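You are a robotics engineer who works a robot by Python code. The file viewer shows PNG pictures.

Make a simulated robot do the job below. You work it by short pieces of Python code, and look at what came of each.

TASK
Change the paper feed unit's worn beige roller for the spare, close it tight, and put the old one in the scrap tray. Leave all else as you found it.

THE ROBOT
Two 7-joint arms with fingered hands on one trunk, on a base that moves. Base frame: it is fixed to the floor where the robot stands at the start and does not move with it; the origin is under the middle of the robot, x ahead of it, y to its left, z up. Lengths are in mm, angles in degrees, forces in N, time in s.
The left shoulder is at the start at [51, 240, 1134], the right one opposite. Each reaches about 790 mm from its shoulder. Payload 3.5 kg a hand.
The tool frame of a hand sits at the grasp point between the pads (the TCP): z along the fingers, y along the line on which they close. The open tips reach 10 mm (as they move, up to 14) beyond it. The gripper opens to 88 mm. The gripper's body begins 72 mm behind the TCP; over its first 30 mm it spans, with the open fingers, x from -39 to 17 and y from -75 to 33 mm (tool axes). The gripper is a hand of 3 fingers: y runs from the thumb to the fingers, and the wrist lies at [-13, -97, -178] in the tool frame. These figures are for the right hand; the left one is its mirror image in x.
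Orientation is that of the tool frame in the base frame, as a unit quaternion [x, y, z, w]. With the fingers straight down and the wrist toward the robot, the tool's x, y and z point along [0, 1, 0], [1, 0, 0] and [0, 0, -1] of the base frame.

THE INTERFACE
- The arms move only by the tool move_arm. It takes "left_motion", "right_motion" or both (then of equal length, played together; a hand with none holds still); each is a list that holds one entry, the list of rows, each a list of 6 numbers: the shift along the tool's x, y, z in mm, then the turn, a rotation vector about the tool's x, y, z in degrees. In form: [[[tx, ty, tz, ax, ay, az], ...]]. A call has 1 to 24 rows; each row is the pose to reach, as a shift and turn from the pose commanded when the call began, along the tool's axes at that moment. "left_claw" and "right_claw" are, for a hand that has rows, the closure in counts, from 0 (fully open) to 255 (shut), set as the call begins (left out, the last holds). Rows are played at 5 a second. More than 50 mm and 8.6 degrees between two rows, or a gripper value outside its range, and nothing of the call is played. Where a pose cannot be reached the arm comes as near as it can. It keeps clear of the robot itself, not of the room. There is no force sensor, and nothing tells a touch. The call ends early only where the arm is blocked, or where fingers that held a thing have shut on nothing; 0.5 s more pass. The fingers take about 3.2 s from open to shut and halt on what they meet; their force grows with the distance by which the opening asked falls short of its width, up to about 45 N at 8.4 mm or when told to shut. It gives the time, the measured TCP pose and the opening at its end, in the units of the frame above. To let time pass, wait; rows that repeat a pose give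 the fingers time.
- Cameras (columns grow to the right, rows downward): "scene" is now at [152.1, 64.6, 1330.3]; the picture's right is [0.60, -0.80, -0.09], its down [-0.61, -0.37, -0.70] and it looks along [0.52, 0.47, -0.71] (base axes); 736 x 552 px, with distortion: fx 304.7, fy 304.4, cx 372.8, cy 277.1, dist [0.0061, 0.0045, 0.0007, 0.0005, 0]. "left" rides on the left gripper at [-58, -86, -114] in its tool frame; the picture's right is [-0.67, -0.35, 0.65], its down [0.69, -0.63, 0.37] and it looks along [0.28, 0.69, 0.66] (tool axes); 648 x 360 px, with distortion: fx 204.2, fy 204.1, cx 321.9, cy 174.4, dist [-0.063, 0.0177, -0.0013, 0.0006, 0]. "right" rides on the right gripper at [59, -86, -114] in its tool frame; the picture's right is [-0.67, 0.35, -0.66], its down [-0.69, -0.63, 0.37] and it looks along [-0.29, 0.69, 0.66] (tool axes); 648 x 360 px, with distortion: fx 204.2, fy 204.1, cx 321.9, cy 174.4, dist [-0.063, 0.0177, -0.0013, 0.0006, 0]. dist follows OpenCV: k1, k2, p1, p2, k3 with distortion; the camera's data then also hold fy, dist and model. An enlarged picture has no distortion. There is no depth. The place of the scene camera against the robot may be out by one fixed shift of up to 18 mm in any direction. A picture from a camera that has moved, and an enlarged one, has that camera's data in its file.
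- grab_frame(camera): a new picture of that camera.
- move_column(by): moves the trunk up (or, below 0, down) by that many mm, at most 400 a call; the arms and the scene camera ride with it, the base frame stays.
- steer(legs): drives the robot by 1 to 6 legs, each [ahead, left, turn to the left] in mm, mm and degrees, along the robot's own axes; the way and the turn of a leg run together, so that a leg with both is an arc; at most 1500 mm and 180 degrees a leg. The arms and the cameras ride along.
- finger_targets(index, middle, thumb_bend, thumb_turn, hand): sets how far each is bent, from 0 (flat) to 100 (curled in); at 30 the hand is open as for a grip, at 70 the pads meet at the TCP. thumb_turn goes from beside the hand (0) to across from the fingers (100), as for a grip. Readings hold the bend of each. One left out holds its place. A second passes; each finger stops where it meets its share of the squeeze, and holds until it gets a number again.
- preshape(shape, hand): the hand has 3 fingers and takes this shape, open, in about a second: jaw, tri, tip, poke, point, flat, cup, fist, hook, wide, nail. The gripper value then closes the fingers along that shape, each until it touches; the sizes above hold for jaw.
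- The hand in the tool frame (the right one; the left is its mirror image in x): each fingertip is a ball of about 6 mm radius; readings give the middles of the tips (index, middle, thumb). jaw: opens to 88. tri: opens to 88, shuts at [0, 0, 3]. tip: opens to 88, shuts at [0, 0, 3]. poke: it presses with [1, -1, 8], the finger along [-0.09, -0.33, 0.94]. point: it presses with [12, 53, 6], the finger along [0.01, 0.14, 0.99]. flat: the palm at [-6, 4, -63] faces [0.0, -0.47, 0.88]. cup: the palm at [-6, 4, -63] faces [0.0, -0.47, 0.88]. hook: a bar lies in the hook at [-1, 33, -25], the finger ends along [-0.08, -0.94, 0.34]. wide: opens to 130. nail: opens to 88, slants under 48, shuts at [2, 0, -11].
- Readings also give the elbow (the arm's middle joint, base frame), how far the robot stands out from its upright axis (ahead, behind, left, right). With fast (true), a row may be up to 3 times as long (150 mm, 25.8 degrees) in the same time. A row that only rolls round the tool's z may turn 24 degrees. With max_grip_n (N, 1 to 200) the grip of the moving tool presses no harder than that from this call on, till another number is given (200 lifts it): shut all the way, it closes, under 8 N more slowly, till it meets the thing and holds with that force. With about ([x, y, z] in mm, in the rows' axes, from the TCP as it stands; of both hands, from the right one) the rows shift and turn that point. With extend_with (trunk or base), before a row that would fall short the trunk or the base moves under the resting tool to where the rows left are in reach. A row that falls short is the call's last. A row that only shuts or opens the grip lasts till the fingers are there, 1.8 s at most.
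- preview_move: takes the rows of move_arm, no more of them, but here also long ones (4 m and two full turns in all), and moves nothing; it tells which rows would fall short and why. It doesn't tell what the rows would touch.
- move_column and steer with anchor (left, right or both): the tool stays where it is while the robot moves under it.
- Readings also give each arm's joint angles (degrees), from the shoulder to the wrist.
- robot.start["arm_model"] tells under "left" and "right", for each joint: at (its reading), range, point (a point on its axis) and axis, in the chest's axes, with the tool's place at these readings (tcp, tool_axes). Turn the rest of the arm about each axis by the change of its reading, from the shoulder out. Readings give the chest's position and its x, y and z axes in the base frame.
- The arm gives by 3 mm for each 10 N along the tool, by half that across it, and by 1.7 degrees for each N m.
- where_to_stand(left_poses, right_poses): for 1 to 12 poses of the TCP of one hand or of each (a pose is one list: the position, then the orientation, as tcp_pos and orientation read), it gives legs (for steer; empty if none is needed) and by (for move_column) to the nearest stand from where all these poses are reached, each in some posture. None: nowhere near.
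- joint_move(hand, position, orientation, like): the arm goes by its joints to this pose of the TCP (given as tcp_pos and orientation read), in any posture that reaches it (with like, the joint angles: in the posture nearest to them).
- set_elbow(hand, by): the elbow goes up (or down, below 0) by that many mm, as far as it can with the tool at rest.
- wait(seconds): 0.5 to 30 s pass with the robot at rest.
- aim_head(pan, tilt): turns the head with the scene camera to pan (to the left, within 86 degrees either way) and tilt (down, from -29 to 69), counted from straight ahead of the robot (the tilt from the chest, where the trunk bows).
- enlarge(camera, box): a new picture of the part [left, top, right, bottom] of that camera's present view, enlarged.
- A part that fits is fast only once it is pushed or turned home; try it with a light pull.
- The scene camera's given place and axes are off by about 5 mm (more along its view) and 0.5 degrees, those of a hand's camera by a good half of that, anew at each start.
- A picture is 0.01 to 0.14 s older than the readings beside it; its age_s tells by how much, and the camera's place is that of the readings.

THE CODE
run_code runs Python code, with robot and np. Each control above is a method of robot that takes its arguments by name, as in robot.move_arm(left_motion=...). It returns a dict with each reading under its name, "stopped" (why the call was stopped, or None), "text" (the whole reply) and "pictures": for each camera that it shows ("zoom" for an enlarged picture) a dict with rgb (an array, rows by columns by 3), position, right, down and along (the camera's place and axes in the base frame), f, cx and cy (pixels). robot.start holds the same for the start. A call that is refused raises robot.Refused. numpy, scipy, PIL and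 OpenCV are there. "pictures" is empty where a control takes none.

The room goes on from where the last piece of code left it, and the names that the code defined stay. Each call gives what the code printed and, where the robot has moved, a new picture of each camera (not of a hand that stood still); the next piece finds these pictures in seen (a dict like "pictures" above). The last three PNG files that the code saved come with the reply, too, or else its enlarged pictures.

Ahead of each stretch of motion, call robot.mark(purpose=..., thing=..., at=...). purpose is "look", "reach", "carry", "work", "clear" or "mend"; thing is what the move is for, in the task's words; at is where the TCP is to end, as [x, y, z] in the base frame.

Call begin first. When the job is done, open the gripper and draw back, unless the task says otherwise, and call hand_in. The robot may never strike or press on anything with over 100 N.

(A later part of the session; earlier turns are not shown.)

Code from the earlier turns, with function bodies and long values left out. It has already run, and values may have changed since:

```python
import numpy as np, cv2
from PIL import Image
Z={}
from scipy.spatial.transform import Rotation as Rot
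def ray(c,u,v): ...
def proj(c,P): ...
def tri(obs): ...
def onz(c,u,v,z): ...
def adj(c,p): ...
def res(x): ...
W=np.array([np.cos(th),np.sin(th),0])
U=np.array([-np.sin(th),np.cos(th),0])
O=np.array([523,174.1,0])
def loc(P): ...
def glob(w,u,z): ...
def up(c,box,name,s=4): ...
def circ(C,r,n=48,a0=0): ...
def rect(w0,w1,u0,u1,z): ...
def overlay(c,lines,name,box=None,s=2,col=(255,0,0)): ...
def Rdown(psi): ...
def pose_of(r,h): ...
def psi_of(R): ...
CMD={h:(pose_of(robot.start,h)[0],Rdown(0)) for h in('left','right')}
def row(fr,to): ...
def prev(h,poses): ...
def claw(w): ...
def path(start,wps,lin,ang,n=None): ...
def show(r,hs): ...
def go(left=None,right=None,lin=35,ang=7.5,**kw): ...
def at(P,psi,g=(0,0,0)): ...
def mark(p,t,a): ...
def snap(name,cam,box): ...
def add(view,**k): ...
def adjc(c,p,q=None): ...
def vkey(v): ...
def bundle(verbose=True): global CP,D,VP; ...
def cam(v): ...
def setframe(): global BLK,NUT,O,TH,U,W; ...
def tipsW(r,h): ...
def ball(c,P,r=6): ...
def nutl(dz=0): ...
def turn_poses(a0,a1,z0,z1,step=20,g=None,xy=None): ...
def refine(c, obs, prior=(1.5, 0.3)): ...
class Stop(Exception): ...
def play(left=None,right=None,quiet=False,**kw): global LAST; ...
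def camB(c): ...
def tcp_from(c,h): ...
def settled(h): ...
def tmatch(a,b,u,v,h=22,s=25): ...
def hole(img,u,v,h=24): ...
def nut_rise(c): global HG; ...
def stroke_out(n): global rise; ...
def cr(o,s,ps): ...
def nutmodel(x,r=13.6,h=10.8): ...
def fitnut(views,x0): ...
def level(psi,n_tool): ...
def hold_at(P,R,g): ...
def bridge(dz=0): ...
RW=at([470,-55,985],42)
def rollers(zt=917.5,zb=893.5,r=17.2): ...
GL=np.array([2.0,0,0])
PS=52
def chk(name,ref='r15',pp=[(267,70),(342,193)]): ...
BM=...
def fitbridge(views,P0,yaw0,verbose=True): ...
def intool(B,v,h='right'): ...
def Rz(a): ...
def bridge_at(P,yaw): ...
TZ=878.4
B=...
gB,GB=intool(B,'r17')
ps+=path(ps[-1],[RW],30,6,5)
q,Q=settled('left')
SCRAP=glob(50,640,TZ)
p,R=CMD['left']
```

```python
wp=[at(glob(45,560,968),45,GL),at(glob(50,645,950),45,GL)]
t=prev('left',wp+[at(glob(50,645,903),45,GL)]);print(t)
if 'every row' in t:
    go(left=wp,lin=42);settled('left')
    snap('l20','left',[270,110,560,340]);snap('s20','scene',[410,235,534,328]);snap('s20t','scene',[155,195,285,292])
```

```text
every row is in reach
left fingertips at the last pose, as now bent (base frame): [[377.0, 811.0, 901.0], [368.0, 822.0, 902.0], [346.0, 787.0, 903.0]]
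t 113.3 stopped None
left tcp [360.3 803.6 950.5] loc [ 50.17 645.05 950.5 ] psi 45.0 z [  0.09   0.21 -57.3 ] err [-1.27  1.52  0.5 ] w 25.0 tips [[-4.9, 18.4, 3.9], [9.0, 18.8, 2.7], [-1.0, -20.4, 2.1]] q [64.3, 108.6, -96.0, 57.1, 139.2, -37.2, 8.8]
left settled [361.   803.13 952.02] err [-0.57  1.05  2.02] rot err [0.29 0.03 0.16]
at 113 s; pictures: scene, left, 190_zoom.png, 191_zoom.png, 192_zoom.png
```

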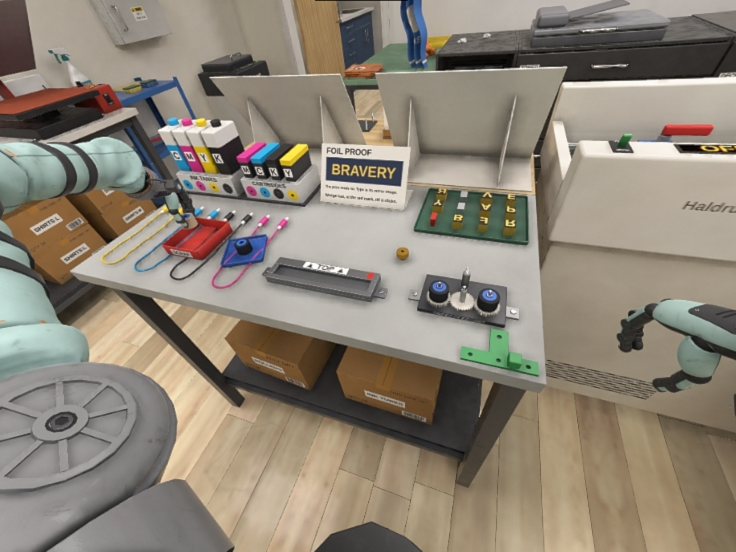

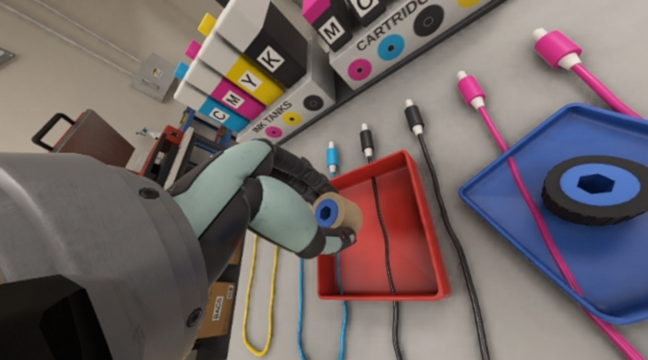

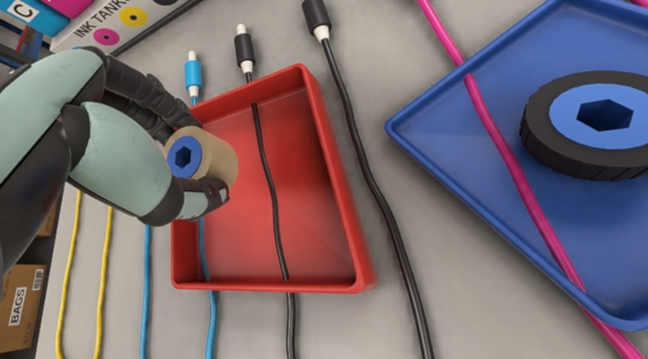

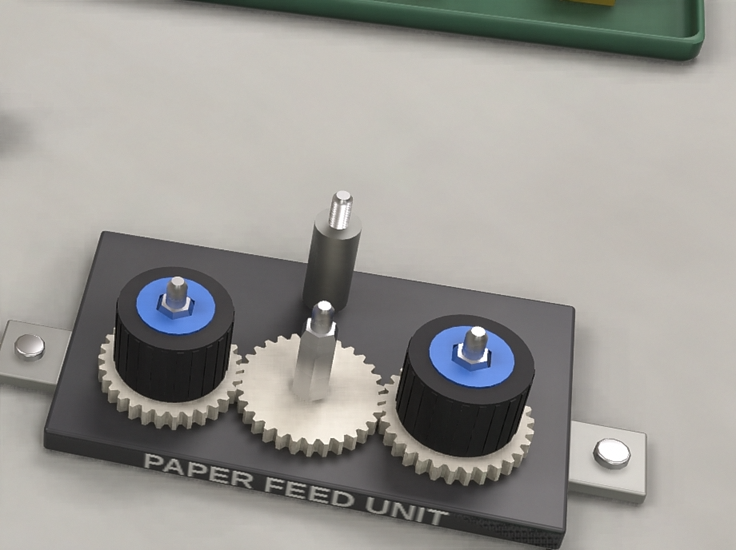

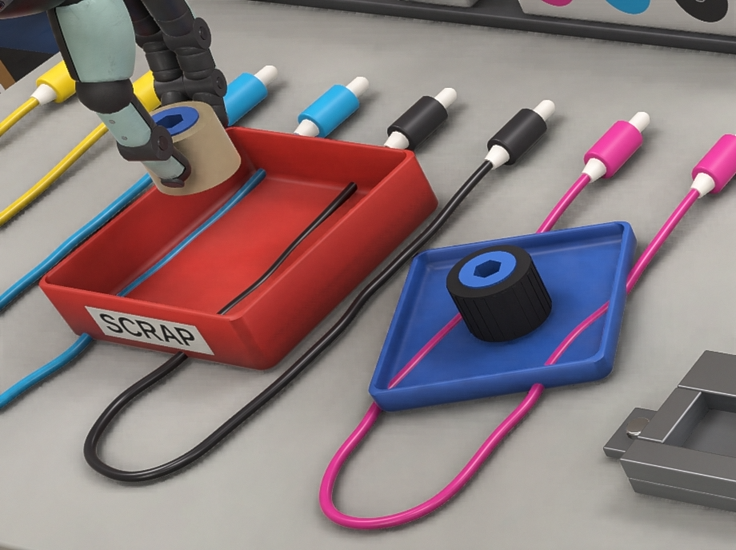

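```python
snap('l20s','left',[535,140,648,240])
cl,ct=cam('l20'),cam('s20t')
for k,a,b in[('rimBR',(303,65),(412,151)),('rimFR',(360,291),(238,319)),('rimFL',(173,285),(41,280)),('blackin',(254,104),(353,186)),('spare',(605.5,115),(487,268))]:
    P,e=tri([(cl,*a),(ct,*b)]);print(k,P,loc(P),e)
for uv in[(259,140),(273,195),(278,240),(201,240)]: print('cable',loc(onz(cl,*uv,883)))
def topview(c,C,z,half=20,s=20):
    g=(np.arange(2*half*s)+.5)/s-half;X,Y=np.meshgrid(g,-g)
    p=proj(c,np.stack([C[0]+X.ravel(),C[1]+Y.ravel(),np.full(X.size,z)],1)).astype(np.float32)
    return cv2.remap(c['rgb'],p[:,0].reshape(X.shape),p[:,1].reshape(X.shape),cv2.INTER_CUBIC)
SP=tri([(cl,605.5,115),(ct,487,268),(cam('l_tray'),322,207)]);print(SP);SP=SP[0]
Image.fromarray(np.hstack([topview(cam(v),SP,SP[2],20,12) for v in('l20s','s20t','l_tray')])).save('a.png')
Image.fromarray(np.vstack([np.hstack([topview(cam(v),O,z,10,20) for v in vs]) for z,vs in((918.8,('s15','l15','s18')),(918.5,('s20','l19','r19')),(894.3,('s20','l19','r19')))])).save('b.png')
```

```text
rimBR [432.41 770.94 907.3 ] [108.02 591.02 907.3 ] [1.92 1.92]
rimFR [323.1  734.83 906.36] [ -7.09 591.81 906.36] [2.44 2.44]
rimFL [290.74 831.18 910.4 ] [ -6.9  693.45 910.4 ] [1.39 1.39]
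blackin [417.44 815.06 882.41] [107.97 637.61 882.41] [1.27 1.27]
spare [399.09 667.21 907.17] [ 43.25 503.41 907.17] [1.2 1.2]
cable [ 77.95 638.32 883.  ]
cable [ 40.08 634.84 883.  ]
cable [ 14.51 636.4  883.  ]
cable [ 18.31 693.12 883.  ]
(array([399.2 , 667.31, 907.46]), array([1.4 , 1.05, 0.5 ]))
at 113 s; pictures: a.png, b.png
```

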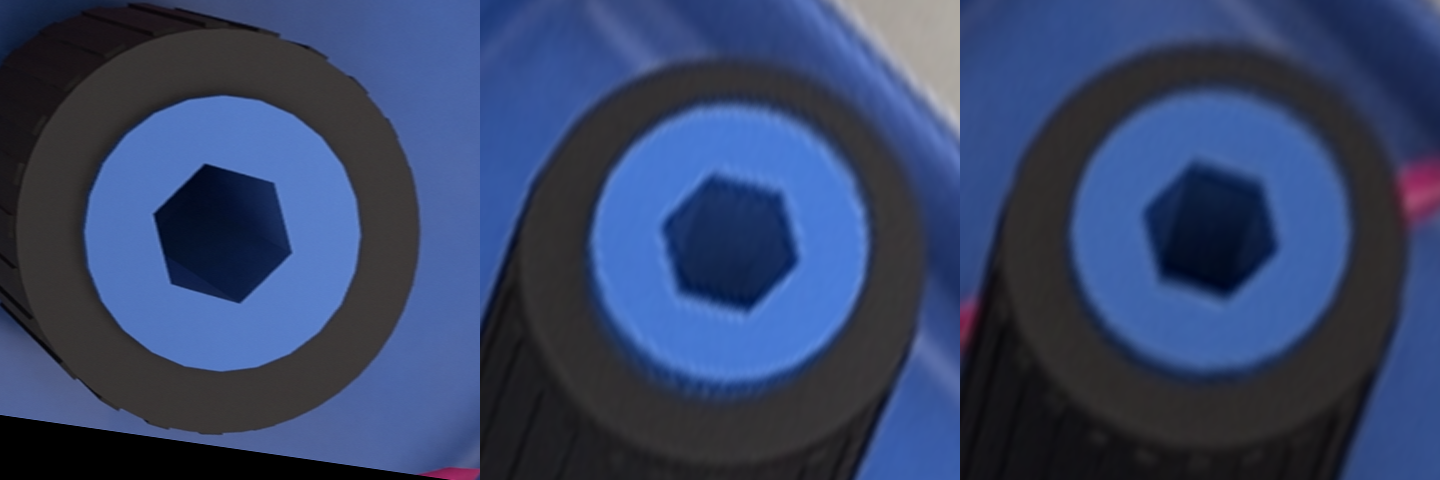

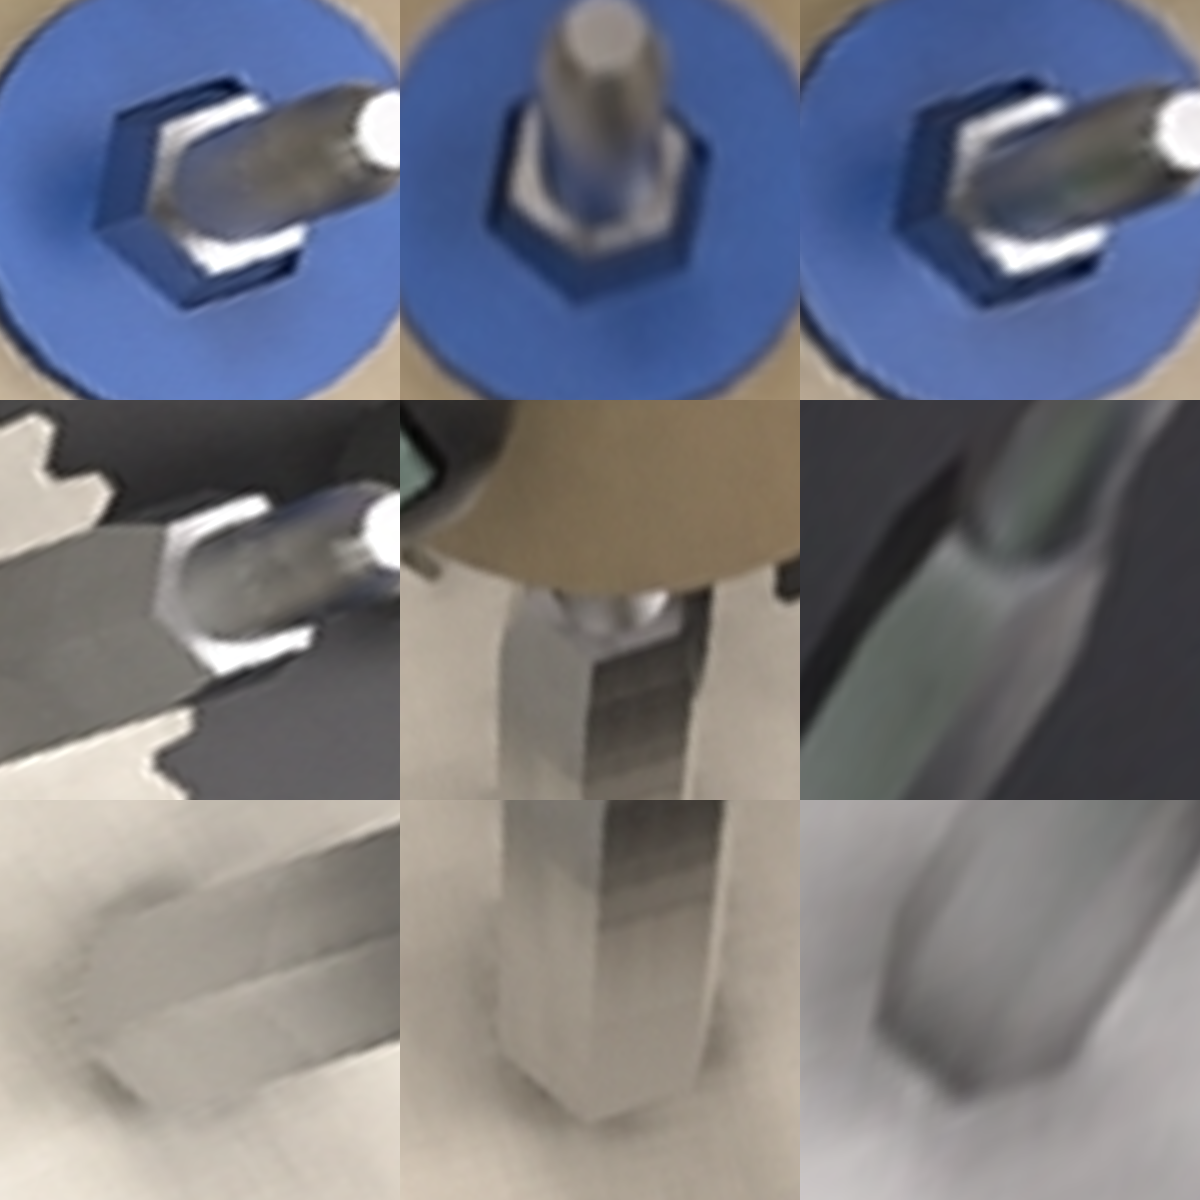

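```python
tgt=at(glob(50,657,901.8),35,GL)
mark('carry','worn beige roller to the scrap tray',tgt[0])
play(left=[at(glob(50,652,936),40,GL),at(glob(50,657,920),35,GL),at(glob(50,657,910),35,GL),at(glob(50,657,904.5),35,GL),tgt],quiet=True);settled('left')
mark('clear','worn beige roller',glob(50,657,945))
SP=np.array([398.0,667.8,907.3])
play(left=[tgt,at(glob(50,657,915),35,GL),at(glob(50,655,940),33,GL)],left_claw=claw(50),quiet=True)
mark('reach','spare roller',SP)
go(left=[at(glob(47,580,950),24,GL),at([SP[0],SP[1],940],14.8,GL)],lin=32);q,Q=settled('left');print('spare in tool',Q.T@(SP-q))
snap('l21','left',[290,160,410,280]);snap('s21','scene',[155,195,285,292]);
```

```text
left settled [356.44 812.55 903.28] err [-1.02 -0.68  1.48] rot err [ 0.22 -0.17  0.38]
t 119.0 stopped None
left tcp [397.8 665.3 941.5] loc [ 41.42 502.02 941.5 ] psi 15.0 z [ -0.09   0.07 -57.3 ] err [-0.71 -0.57  1.5 ] w 50.7 tips [[-4.4, 31.5, 4.6], [9.3, 30.3, 3.5], [0.2, -31.6, 3.6]] q [27.2, 118.0, -58.5, 84.6, 150.9, -27.2, -18.7]
left settled [399.75 666.02 941.77] err [1.24 0.15 1.77] rot err [-0.02 -0.17  0.4 ]
spare in tool [ 2.22 -1.32 34.47]
at 119 s; pictures: scene, left, 200_zoom.png, 201_zoom.png
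```

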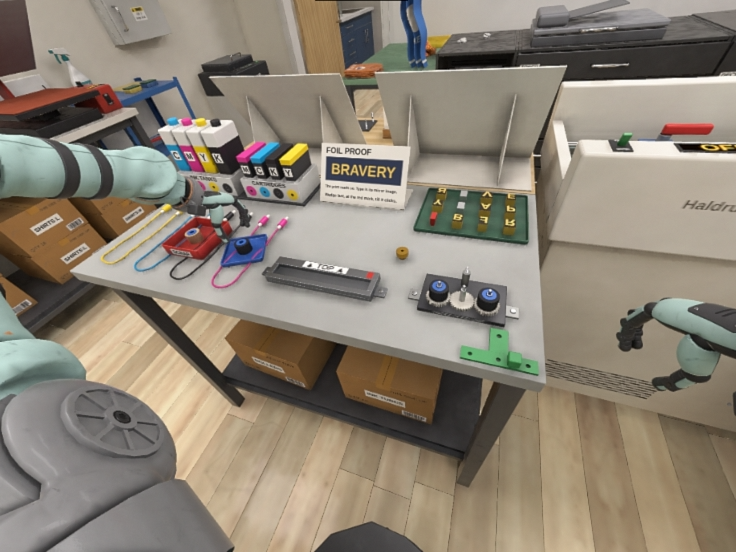

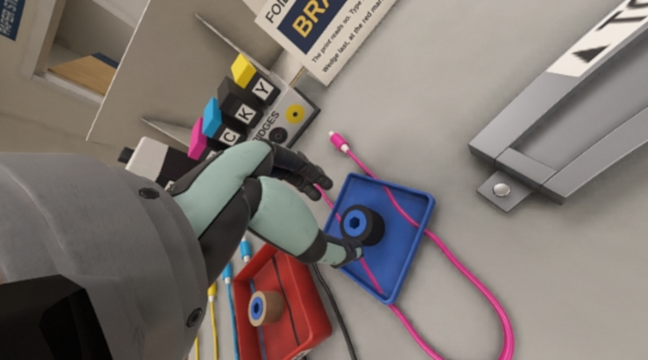

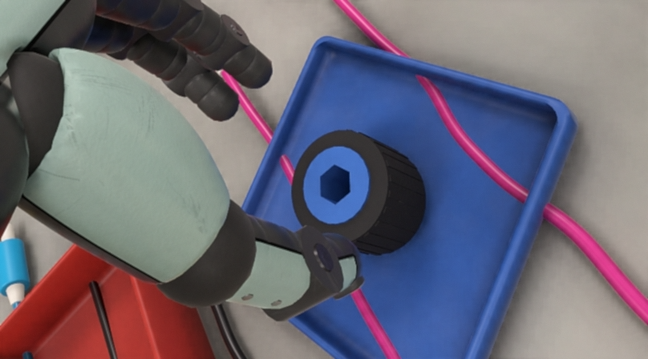

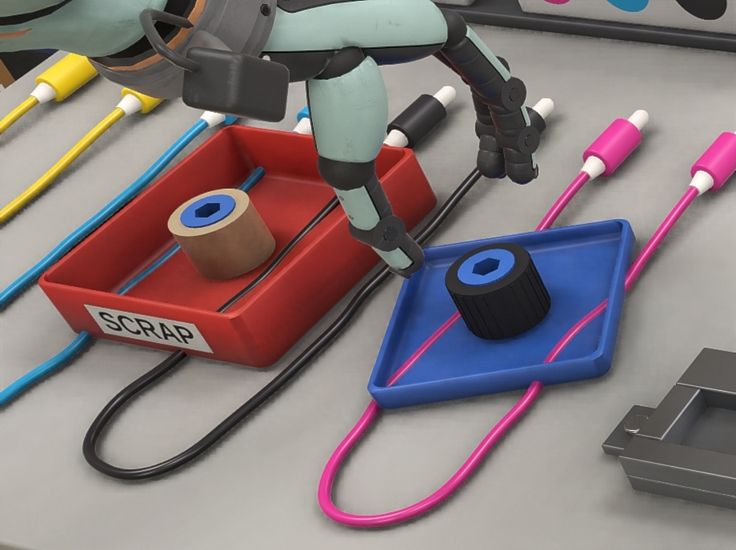

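```python
c0=onz(cam('l20s'),*proj(cam('l20s'),[399.2+(222.5-240)/12,667.31-(233-240)/12,907.46])[0],907.46)
uv=proj(cam('l20s'),c0)[0]
P,e=tri([(cam('l20s'),*uv),(cam('l21'),335,184.3)]);print(P,e,tri([(cam('l20s'),*uv),(cam('l21'),335,184.3),(cam('s21'),485.5,266.3)]))
SP=P;d=Q.T@(SP-q);print('spare in tool',d)
sh=Q@(d-np.array([2.3,-0.1,-3.8]));print(sh)
if np.linalg.norm(sh[:2])<4 and 34<-sh[2]<42:
    p,R=CMD['left']
    play(left=[(p+sh*[1,1,f],R) for f in(.45,.8,1)],quiet=True);q,Q=settled('left');print('spare in tool',Q.T@(SP-q))
    play(left=[CMD['left']],left_claw=255,max_grip_n=14)
    snap('l22','left',[280,160,380,260]);snap('s22','scene',[185,200,309,293])
```

```text
[398.79 667.61 906.54] [0.72 0.72] (array([399.21, 667.54, 906.83]), array([1.21, 0.23, 0.99]))
spare in tool [ 1.83 -0.61 35.23]
[ -0.25  -0.6  -39.03]
left settled [400.56 665.39 904.16] err [2.3  0.13 3.19] rot err [-0.1  -0.08  0.34]
spare in tool [ 2.6  -1.13 -2.38]
t 121.8 stopped None
left tcp [398.4 665.7 902.5] loc [ 42.11 502.21 902.5 ] psi 15.1 z [ -0.09   0.07 -57.3 ] err [0.14 0.44 1.53] w 24.7 tips [[-4.9, 16.9, 3.3], [9.6, 16.3, 4.3], [-0.3, -23.0, 3.4]] q [25.9, 113.7, -59.6, 83.9, 148.6, -22.5, -20.6]
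at 122 s; pictures: scene, left, 206_zoom.png, 207_zoom.png
```

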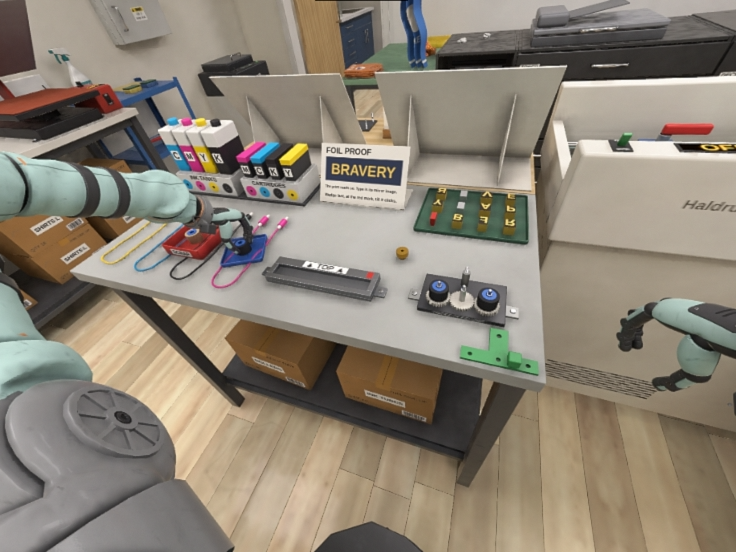

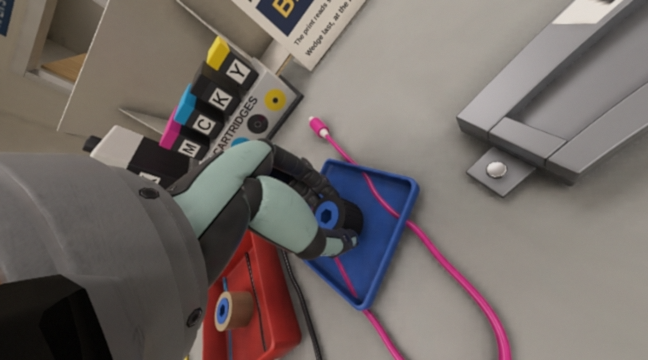

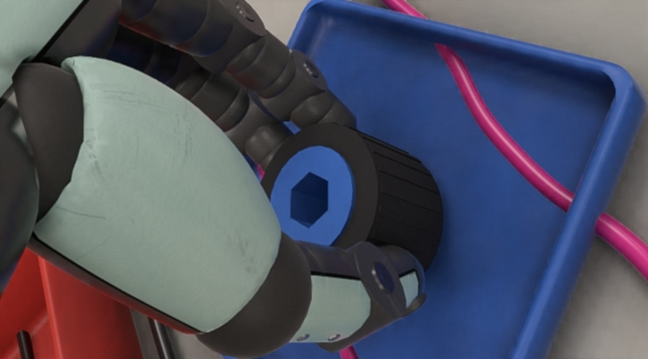

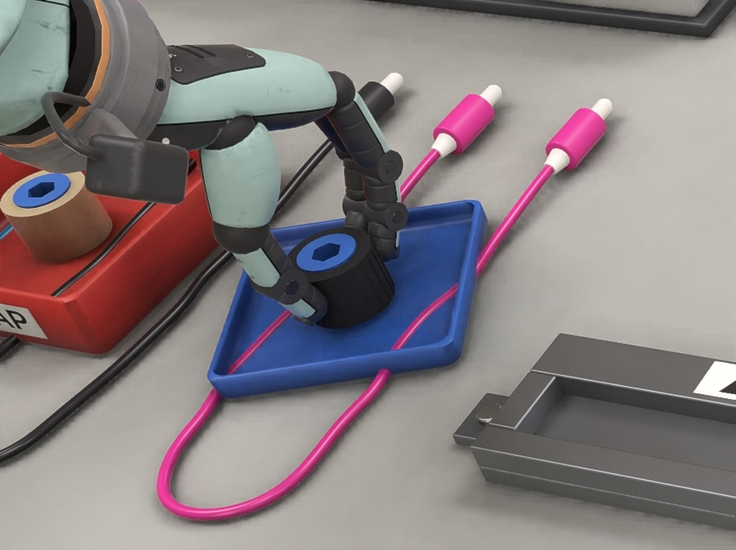

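```python
gS=np.array([2.3,-2.0,0])
p,R=CMD['left']
ps=[(p+[0,0,8],R),(p+[0,0,24],R),(p+[3,-12,45],Rdown(16))]
ps+=path(ps[-1],[at(glob(35,430,972),22,gS),at(glob(2,40,972),47,gS)],42,6,11)+[at(glob(0,14,968),48.7,gS),at(glob(0,3,963),48.7,gS),at(glob(0,0,959),48.7,gS)]
t=prev('left',ps+[at(glob(0,0,914),48.7,gS)]);print(t)
if 'every row' in t:
    mark('carry','spare roller onto the middle shaft',glob(0,0,916))
    play(left=ps);settled('left')
    snap('l23','left',[295,170,425,260]);snap('s23','scene',[410,235,534,328]);snap('r23','right',[235,25,310,105]);
```

```text
every row is in reach
left fingertips at the last pose, as now bent (base frame): [[537.0, 185.0, 912.0], [525.0, 195.0, 911.0], [507.0, 159.0, 912.0]]
t 127.3 stopped None
left tcp [521.8 176.6 960.2] loc [  2.43  -0.65 960.2 ] psi 48.6 z [ -0.17   0.19 -57.3 ] err [-0.53  0.18  1.2 ] w 23.1 tips [[-4.9, 15.9, 4.0], [8.8, 17.0, 4.0], [0.0, -21.8, 1.8]] q [102.3, 54.6, -90.4, 109.3, 107.1, -117.8, 164.9]
left settled [523.87 177.93 961.27] err [1.54 1.51 2.27] rot err [ 0.21  0.01 -0.09]
at 127 s; pictures: scene, left, 212_zoom.png, 213_zoom.png, 214_zoom.png
```

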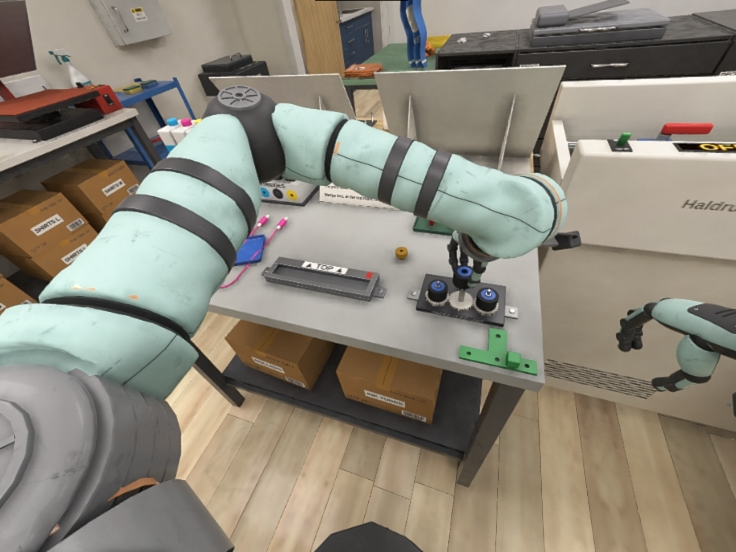

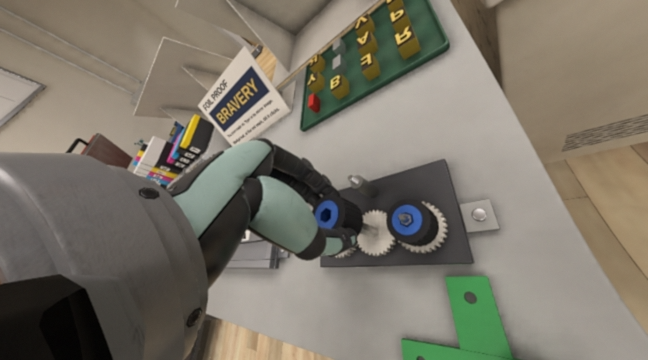

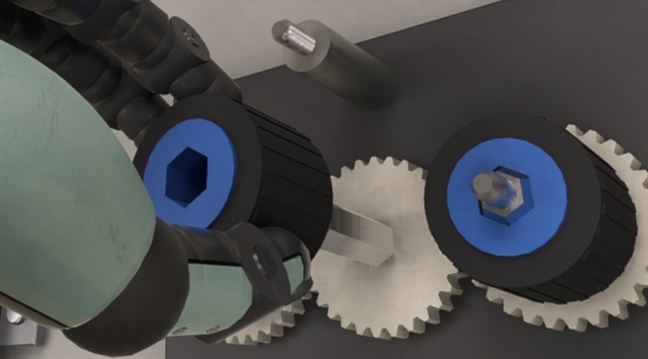

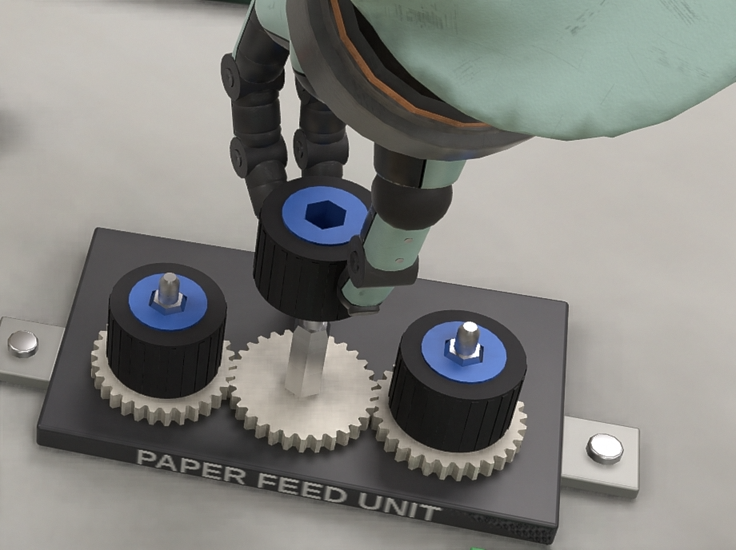

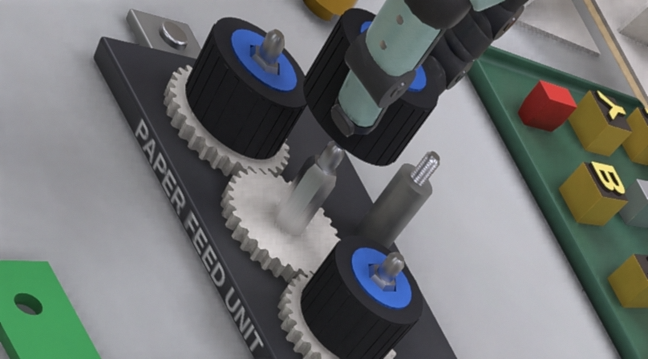

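```python
cl=refine(cam('l23'),[('stud',(280.5,28)),('pinR',(482,184))],(0.7,0.1))
cs_=refine(cam('s23'),[('pinL',(169.5,277)),('pinR',(470,326.5)),('scL',(22,342)),('scR',(604.5,447)),('BL',(96,228)),('BR',(567,302)),('FL',(38,426)),('FR',(557,527))],(0.7,0.1))
cr_=refine(cam('r23'),[('pinL',(278,36)),('pinM',(337,147)),('pinR',(398,258.5)),('stud',(434,158))],(0.7,0.1))
P,e=tri([(cl,186,177.3),(cs_,325,214)]);print(P,loc(P),e)
def rollermodel(x):
    R=Rot.from_rotvec(np.radians([x[3],x[4],0])).as_matrix()
    return [x[:3]+circ([0,0,z],r,n,a)@R.T for z,r,n,a in((0,5.95,6,x[5]),(0,11.5,180,0),(-0.9,17,180,0),(-24.6,17,180,0))]
x=np.r_[P,0,0,18.7]
overlay(cl,rollermodel(x),'a.png',(120,80,420,280),4);overlay(cs_,rollermodel(x),'b.png',(230,160,430,410),4);overlay(cr_,rollermodel(x),'c.png',(260,0,480,245),4);
```

```text
refine [ 0.51  1.1  -0.92 -0.12 -0.01 -0.06] rms 0.8210724838117563
refine [ 0.14  0.08  0.43 -0.    0.01 -0.05] rms 0.5057875736514188
refine [-0.66 -0.81 -0.26  0.11 -0.05 -0.06] rms 0.476964536055825
[518.9  178.11 964.05] [  0.17   1.71 964.05] [0.13 0.13]
at 127 s; pictures: a.png, b.png, c.png
```

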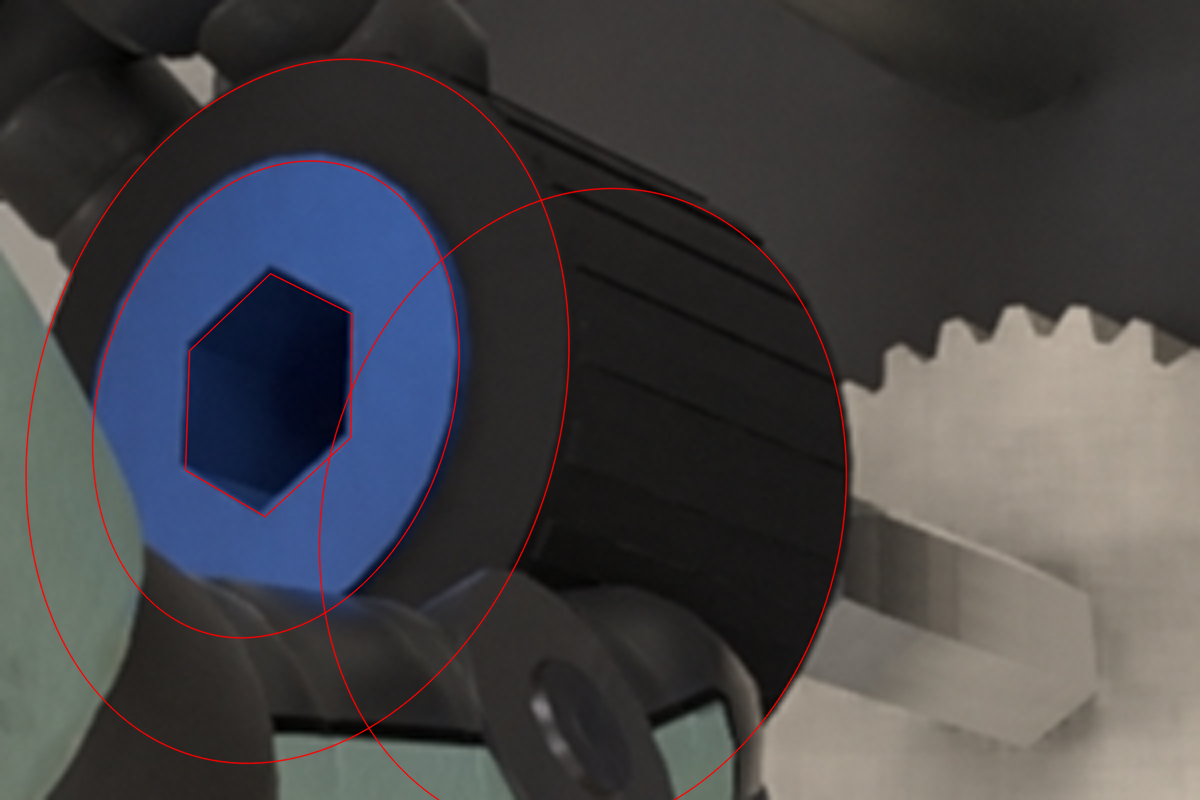

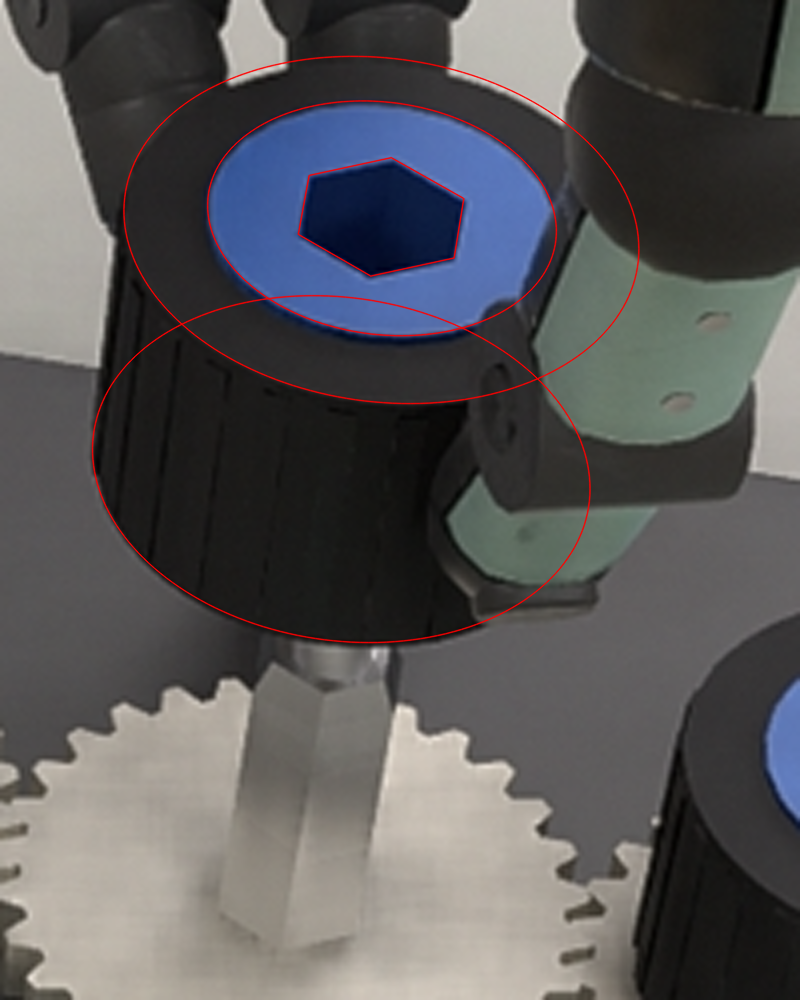

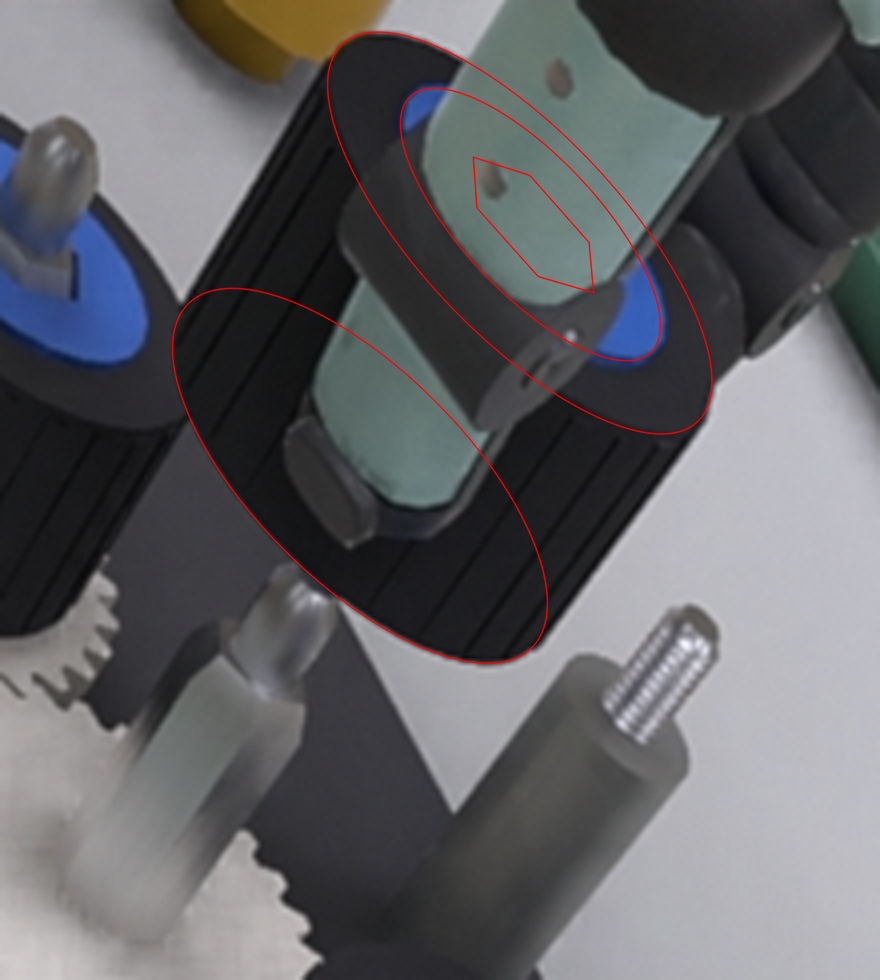

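```python
p,R=CMD['left'];sh=-0.2*W-1.6*U
play(left=[(p+sh-[0,0,dz],R) for dz in(6,12,17)],quiet=True);settled('left')
def looks(n):
    snap('l%d'%n,'left',[295,170,425,260]);snap('s%d'%n,'scene',[410,235,534,328]);snap('r%d'%n,'right',[235,25,310,105])
    ob=[(k,np.array(uv)+tmatch(Z['s23']['rgb'],Z['s%d'%n]['rgb'],int(uv[0]),int(uv[1]),h=16)[0]) for k,uv in[('pinL',(169.5,277)),('scR',(604.5,447)),('BL',(96,228)),('FL',(38,426)),('FR',(557,527))]]
    cs=refine(cam('s%d'%n),ob,(0.7,0.1))
    ob=[(k,np.array(uv)+tmatch(Z['r23']['rgb'],Z['r%d'%n]['rgb'],int(uv[0]),int(uv[1]),h=16)[0]) for k,uv in[('pinL',(278,36)),('pinR',(398,258.5))]]
    return cs,refine(cam('r%d'%n),ob,(0.7,0.1))
cs_,cr_=looks(24)
cl=adjc(cam('l24'),[0.51,1.1,-0.92,-0.12,-0.01,-0.06])
d1=tmatch(Z['l23']['rgb'],Z['l24']['rgb'],186,177,h=30)[0];d2=tmatch(Z['s23']['rgb'],Z['s24']['rgb'],325,214,h=25,s=60)[0]
P,e=tri([(cl,186+d1[0],176.5+d1[1]),(cs_,325+d2[0],214+d2[1])]);print(d1,d2,loc(P),e)
overlay(cr_,rollermodel(np.r_[P,0,0,18.7]),'c.png',(220,20,460,265),4);overlay(cs_,rollermodel(np.r_[P,0,0,18.7]),'b.png',(200,160,450,460),3);
```

```text
left settled [525.01 176.21 942.62] err [2.35 1.36 0.62] rot err [ 0.24  0.07 -0.06]
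refine [ 0.06  0.04  0.46 -0.01  0.   -0.08] rms 0.5245355108733738
refine [-0.69 -0.74 -0.29  0.07 -0.07 -0.04] rms 0.31881645219664684
[ 0.   -0.03] [ 0.24 44.44] [  1.01  -0.34 945.89] [0.25 0.25]
at 128 s; pictures: scene, left, c.png, b.png
```

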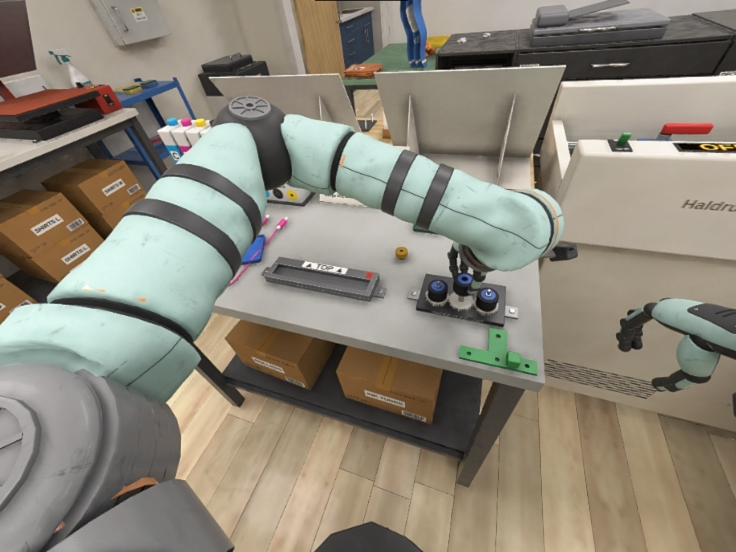

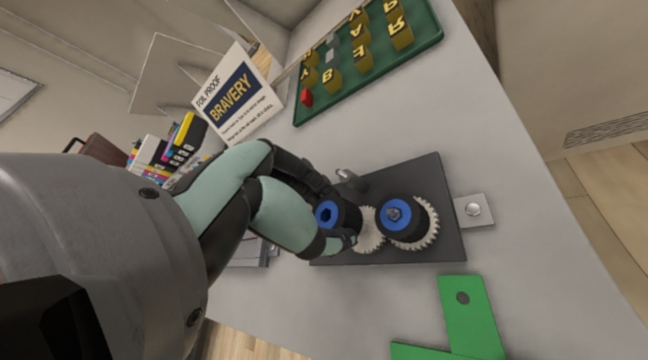

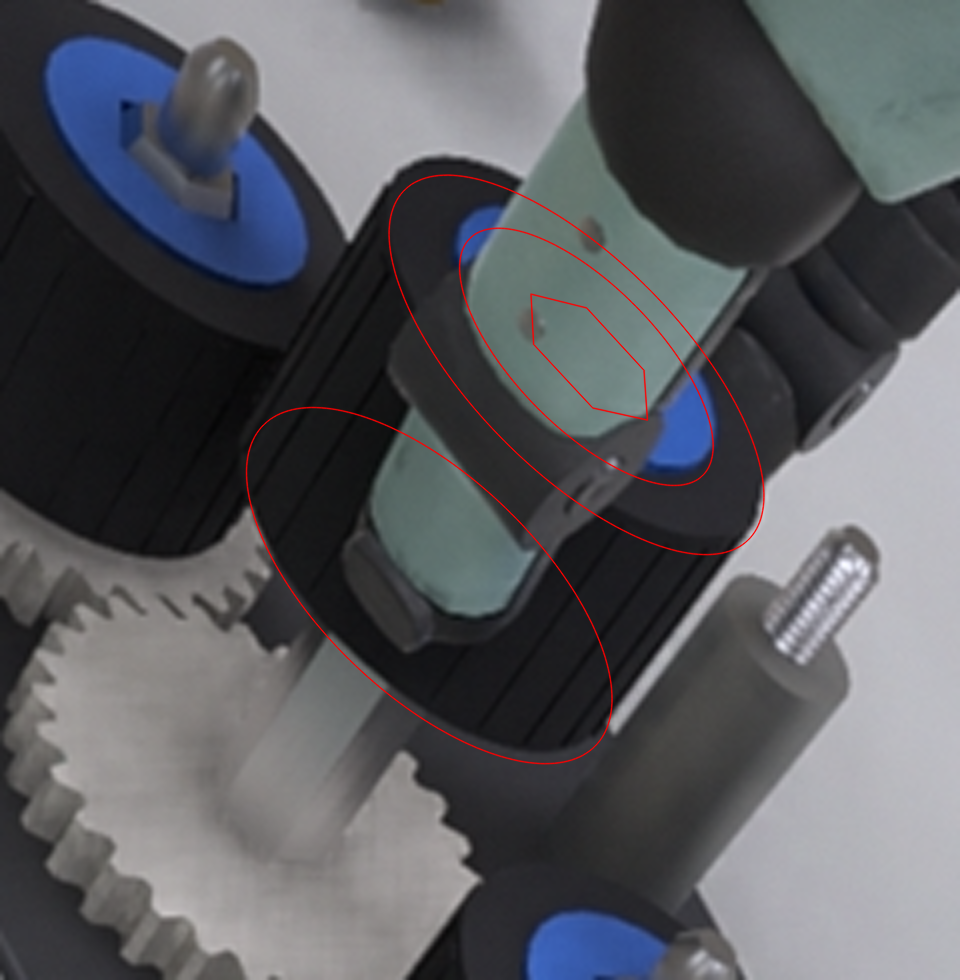

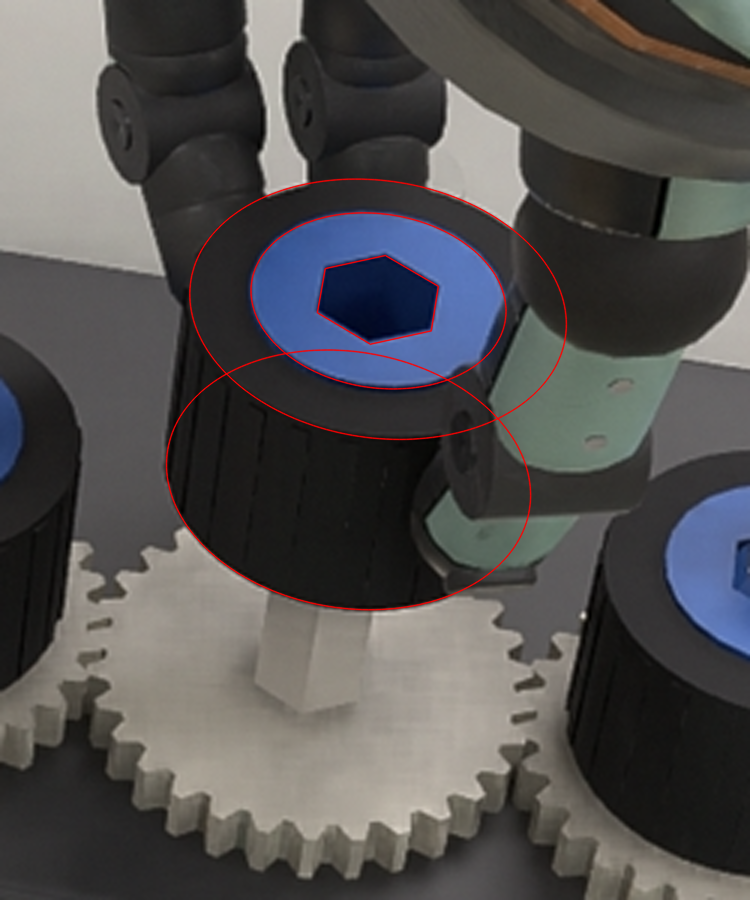

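```python
p,R=CMD['left']
play(left=[(p-[0,0,dz],R) for dz in(3,6,9,13,18,23,27,30)]);settled('left')
cs_,cr_=looks(25)
L=rollermodel(np.r_[glob(0,0,919),0,0,18.7])+rollermodel(np.r_[glob(0,42,919),0,0,18.7])+rollermodel(np.r_[glob(0,-42,919),0,0,18.7])
overlay(cr_,L,'c.png',(170,10,440,350),3);overlay(cs_,L,'b.png',(90,200,550,490),3);
```

```text
t 130.1 stopped None
left tcp [522.2 175.3 913.8] loc [  2.4   -2.01 913.8 ] psi 48.6 z [ -0.13   0.3  -57.3 ] err [-0.46  0.46  1.8 ] w 22.7 tips [[-4.9, 15.9, 4.0], [8.8, 17.0, 4.0], [0.0, -21.8, 1.8]] q [97.3, 51.9, -92.1, 108.1, 100.4, -114.7, 166.0]
left settled [524.29 176.   914.59] err [1.63 1.16 2.59] rot err [0.23 0.08 0.05]
refine [ 0.11  0.12  0.44 -0.02  0.   -0.1 ] rms 0.49434175493517546
refine [-0.78 -0.79 -0.21  0.07 -0.07 -0.04] rms 0.3800858442982687
at 130 s; pictures: scene, left, c.png, b.png
```

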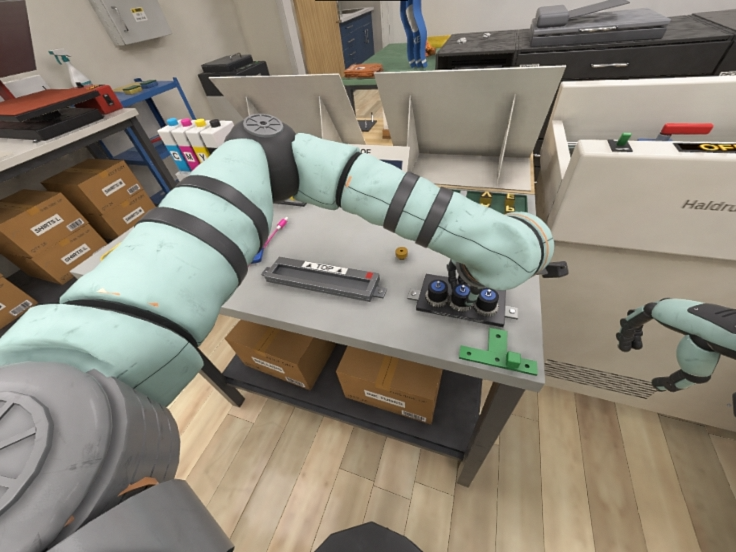

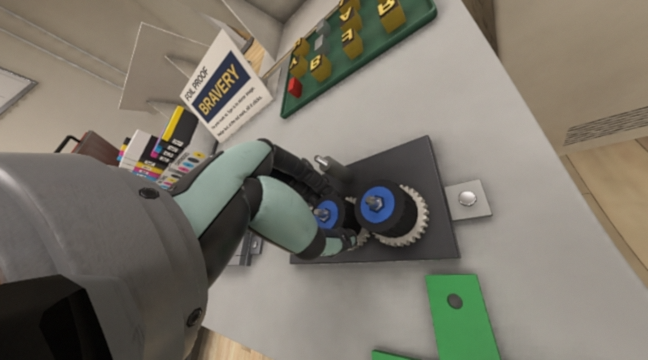

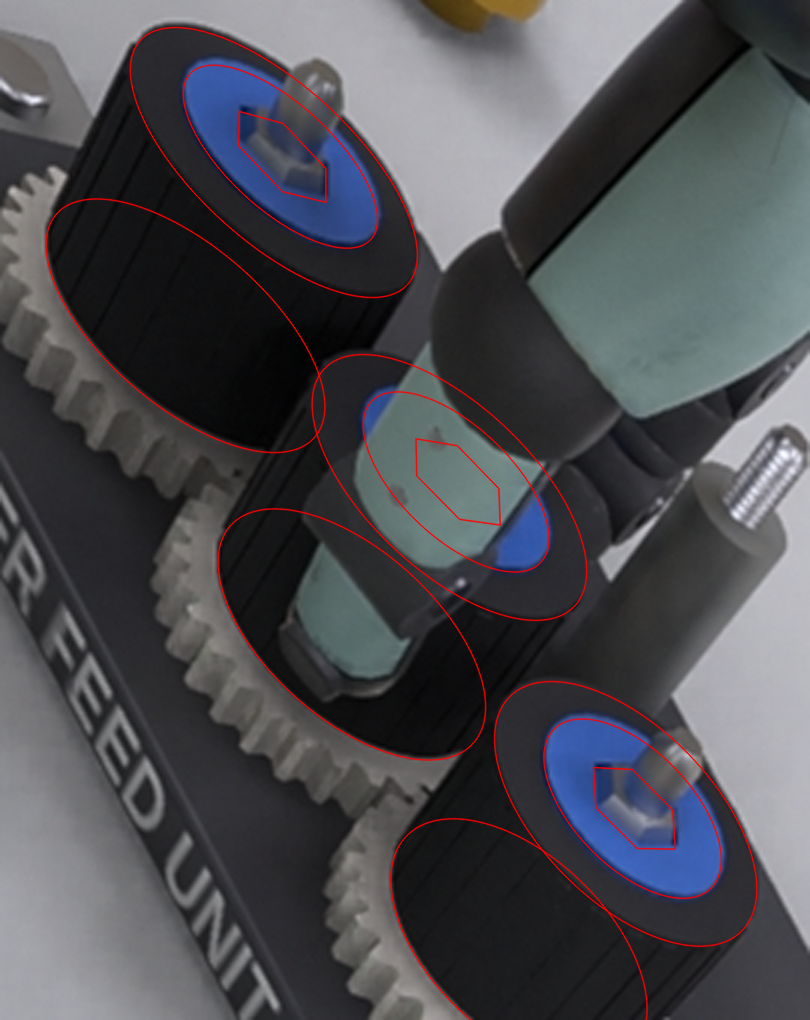

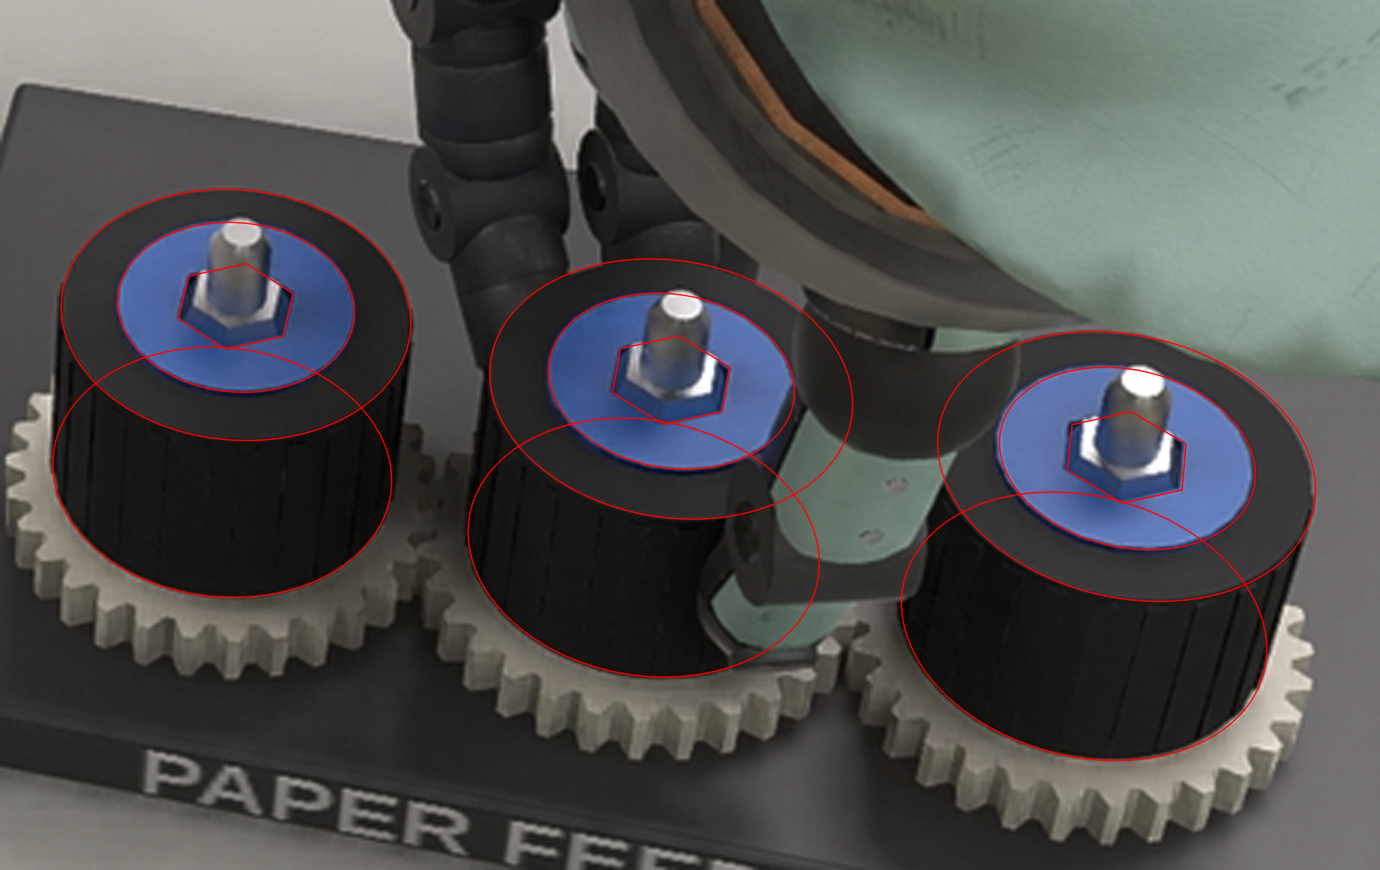

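```python
B=fitbridge([(cam('r13'),dict(FL=(138,83),BL=(196,34),AL=(374,55),AR=(428,109),IL=(310,139),hL=(210,96),hM=(328,200)))],glob(0,0,926),TH);g13,G13=intool(B,'r13')
c13=refine(cam('s13'),[('pinL',(176,275.5)),('pinM',(323.5,299.5)),('pinR',(478.5,325)),('scL',(27,341)),('scR',(612,446)),('BL',(102,226)),('BR',(575,301))],(0.7,0.1))
for uv,w in(((384,356),-13),((390,330),-25)):
    o,e=ray(c13,*uv);t=(w-(o-O)@W)/(e@W);print('thumb',loc(o+t*e))
snap('s26','scene',[445,305,565,395]);snap('r26','right',[180,75,280,175]);snap('l26','left',[360,260,540,360]);
```

```text
bridge [517.09 176.27 928.18  18.71   0.14  -0.95] loc [ -2.13   0.54 928.18] rms 0.7121262232685573
  block centre in tool [-2.12 -1.7   4.84] up in tool [  0.73   0.5  -57.29] yaw -0.36872575560215604
refine [ 0.02  0.28 -0.2   0.02 -0.   -0.02] rms 0.5847167190541848
thumb [-13.   -18.47 924.59]
thumb [-25.   -17.85 948.31]
at 130 s; pictures: 228_zoom.png, 229_zoom.png, 230_zoom.png
```

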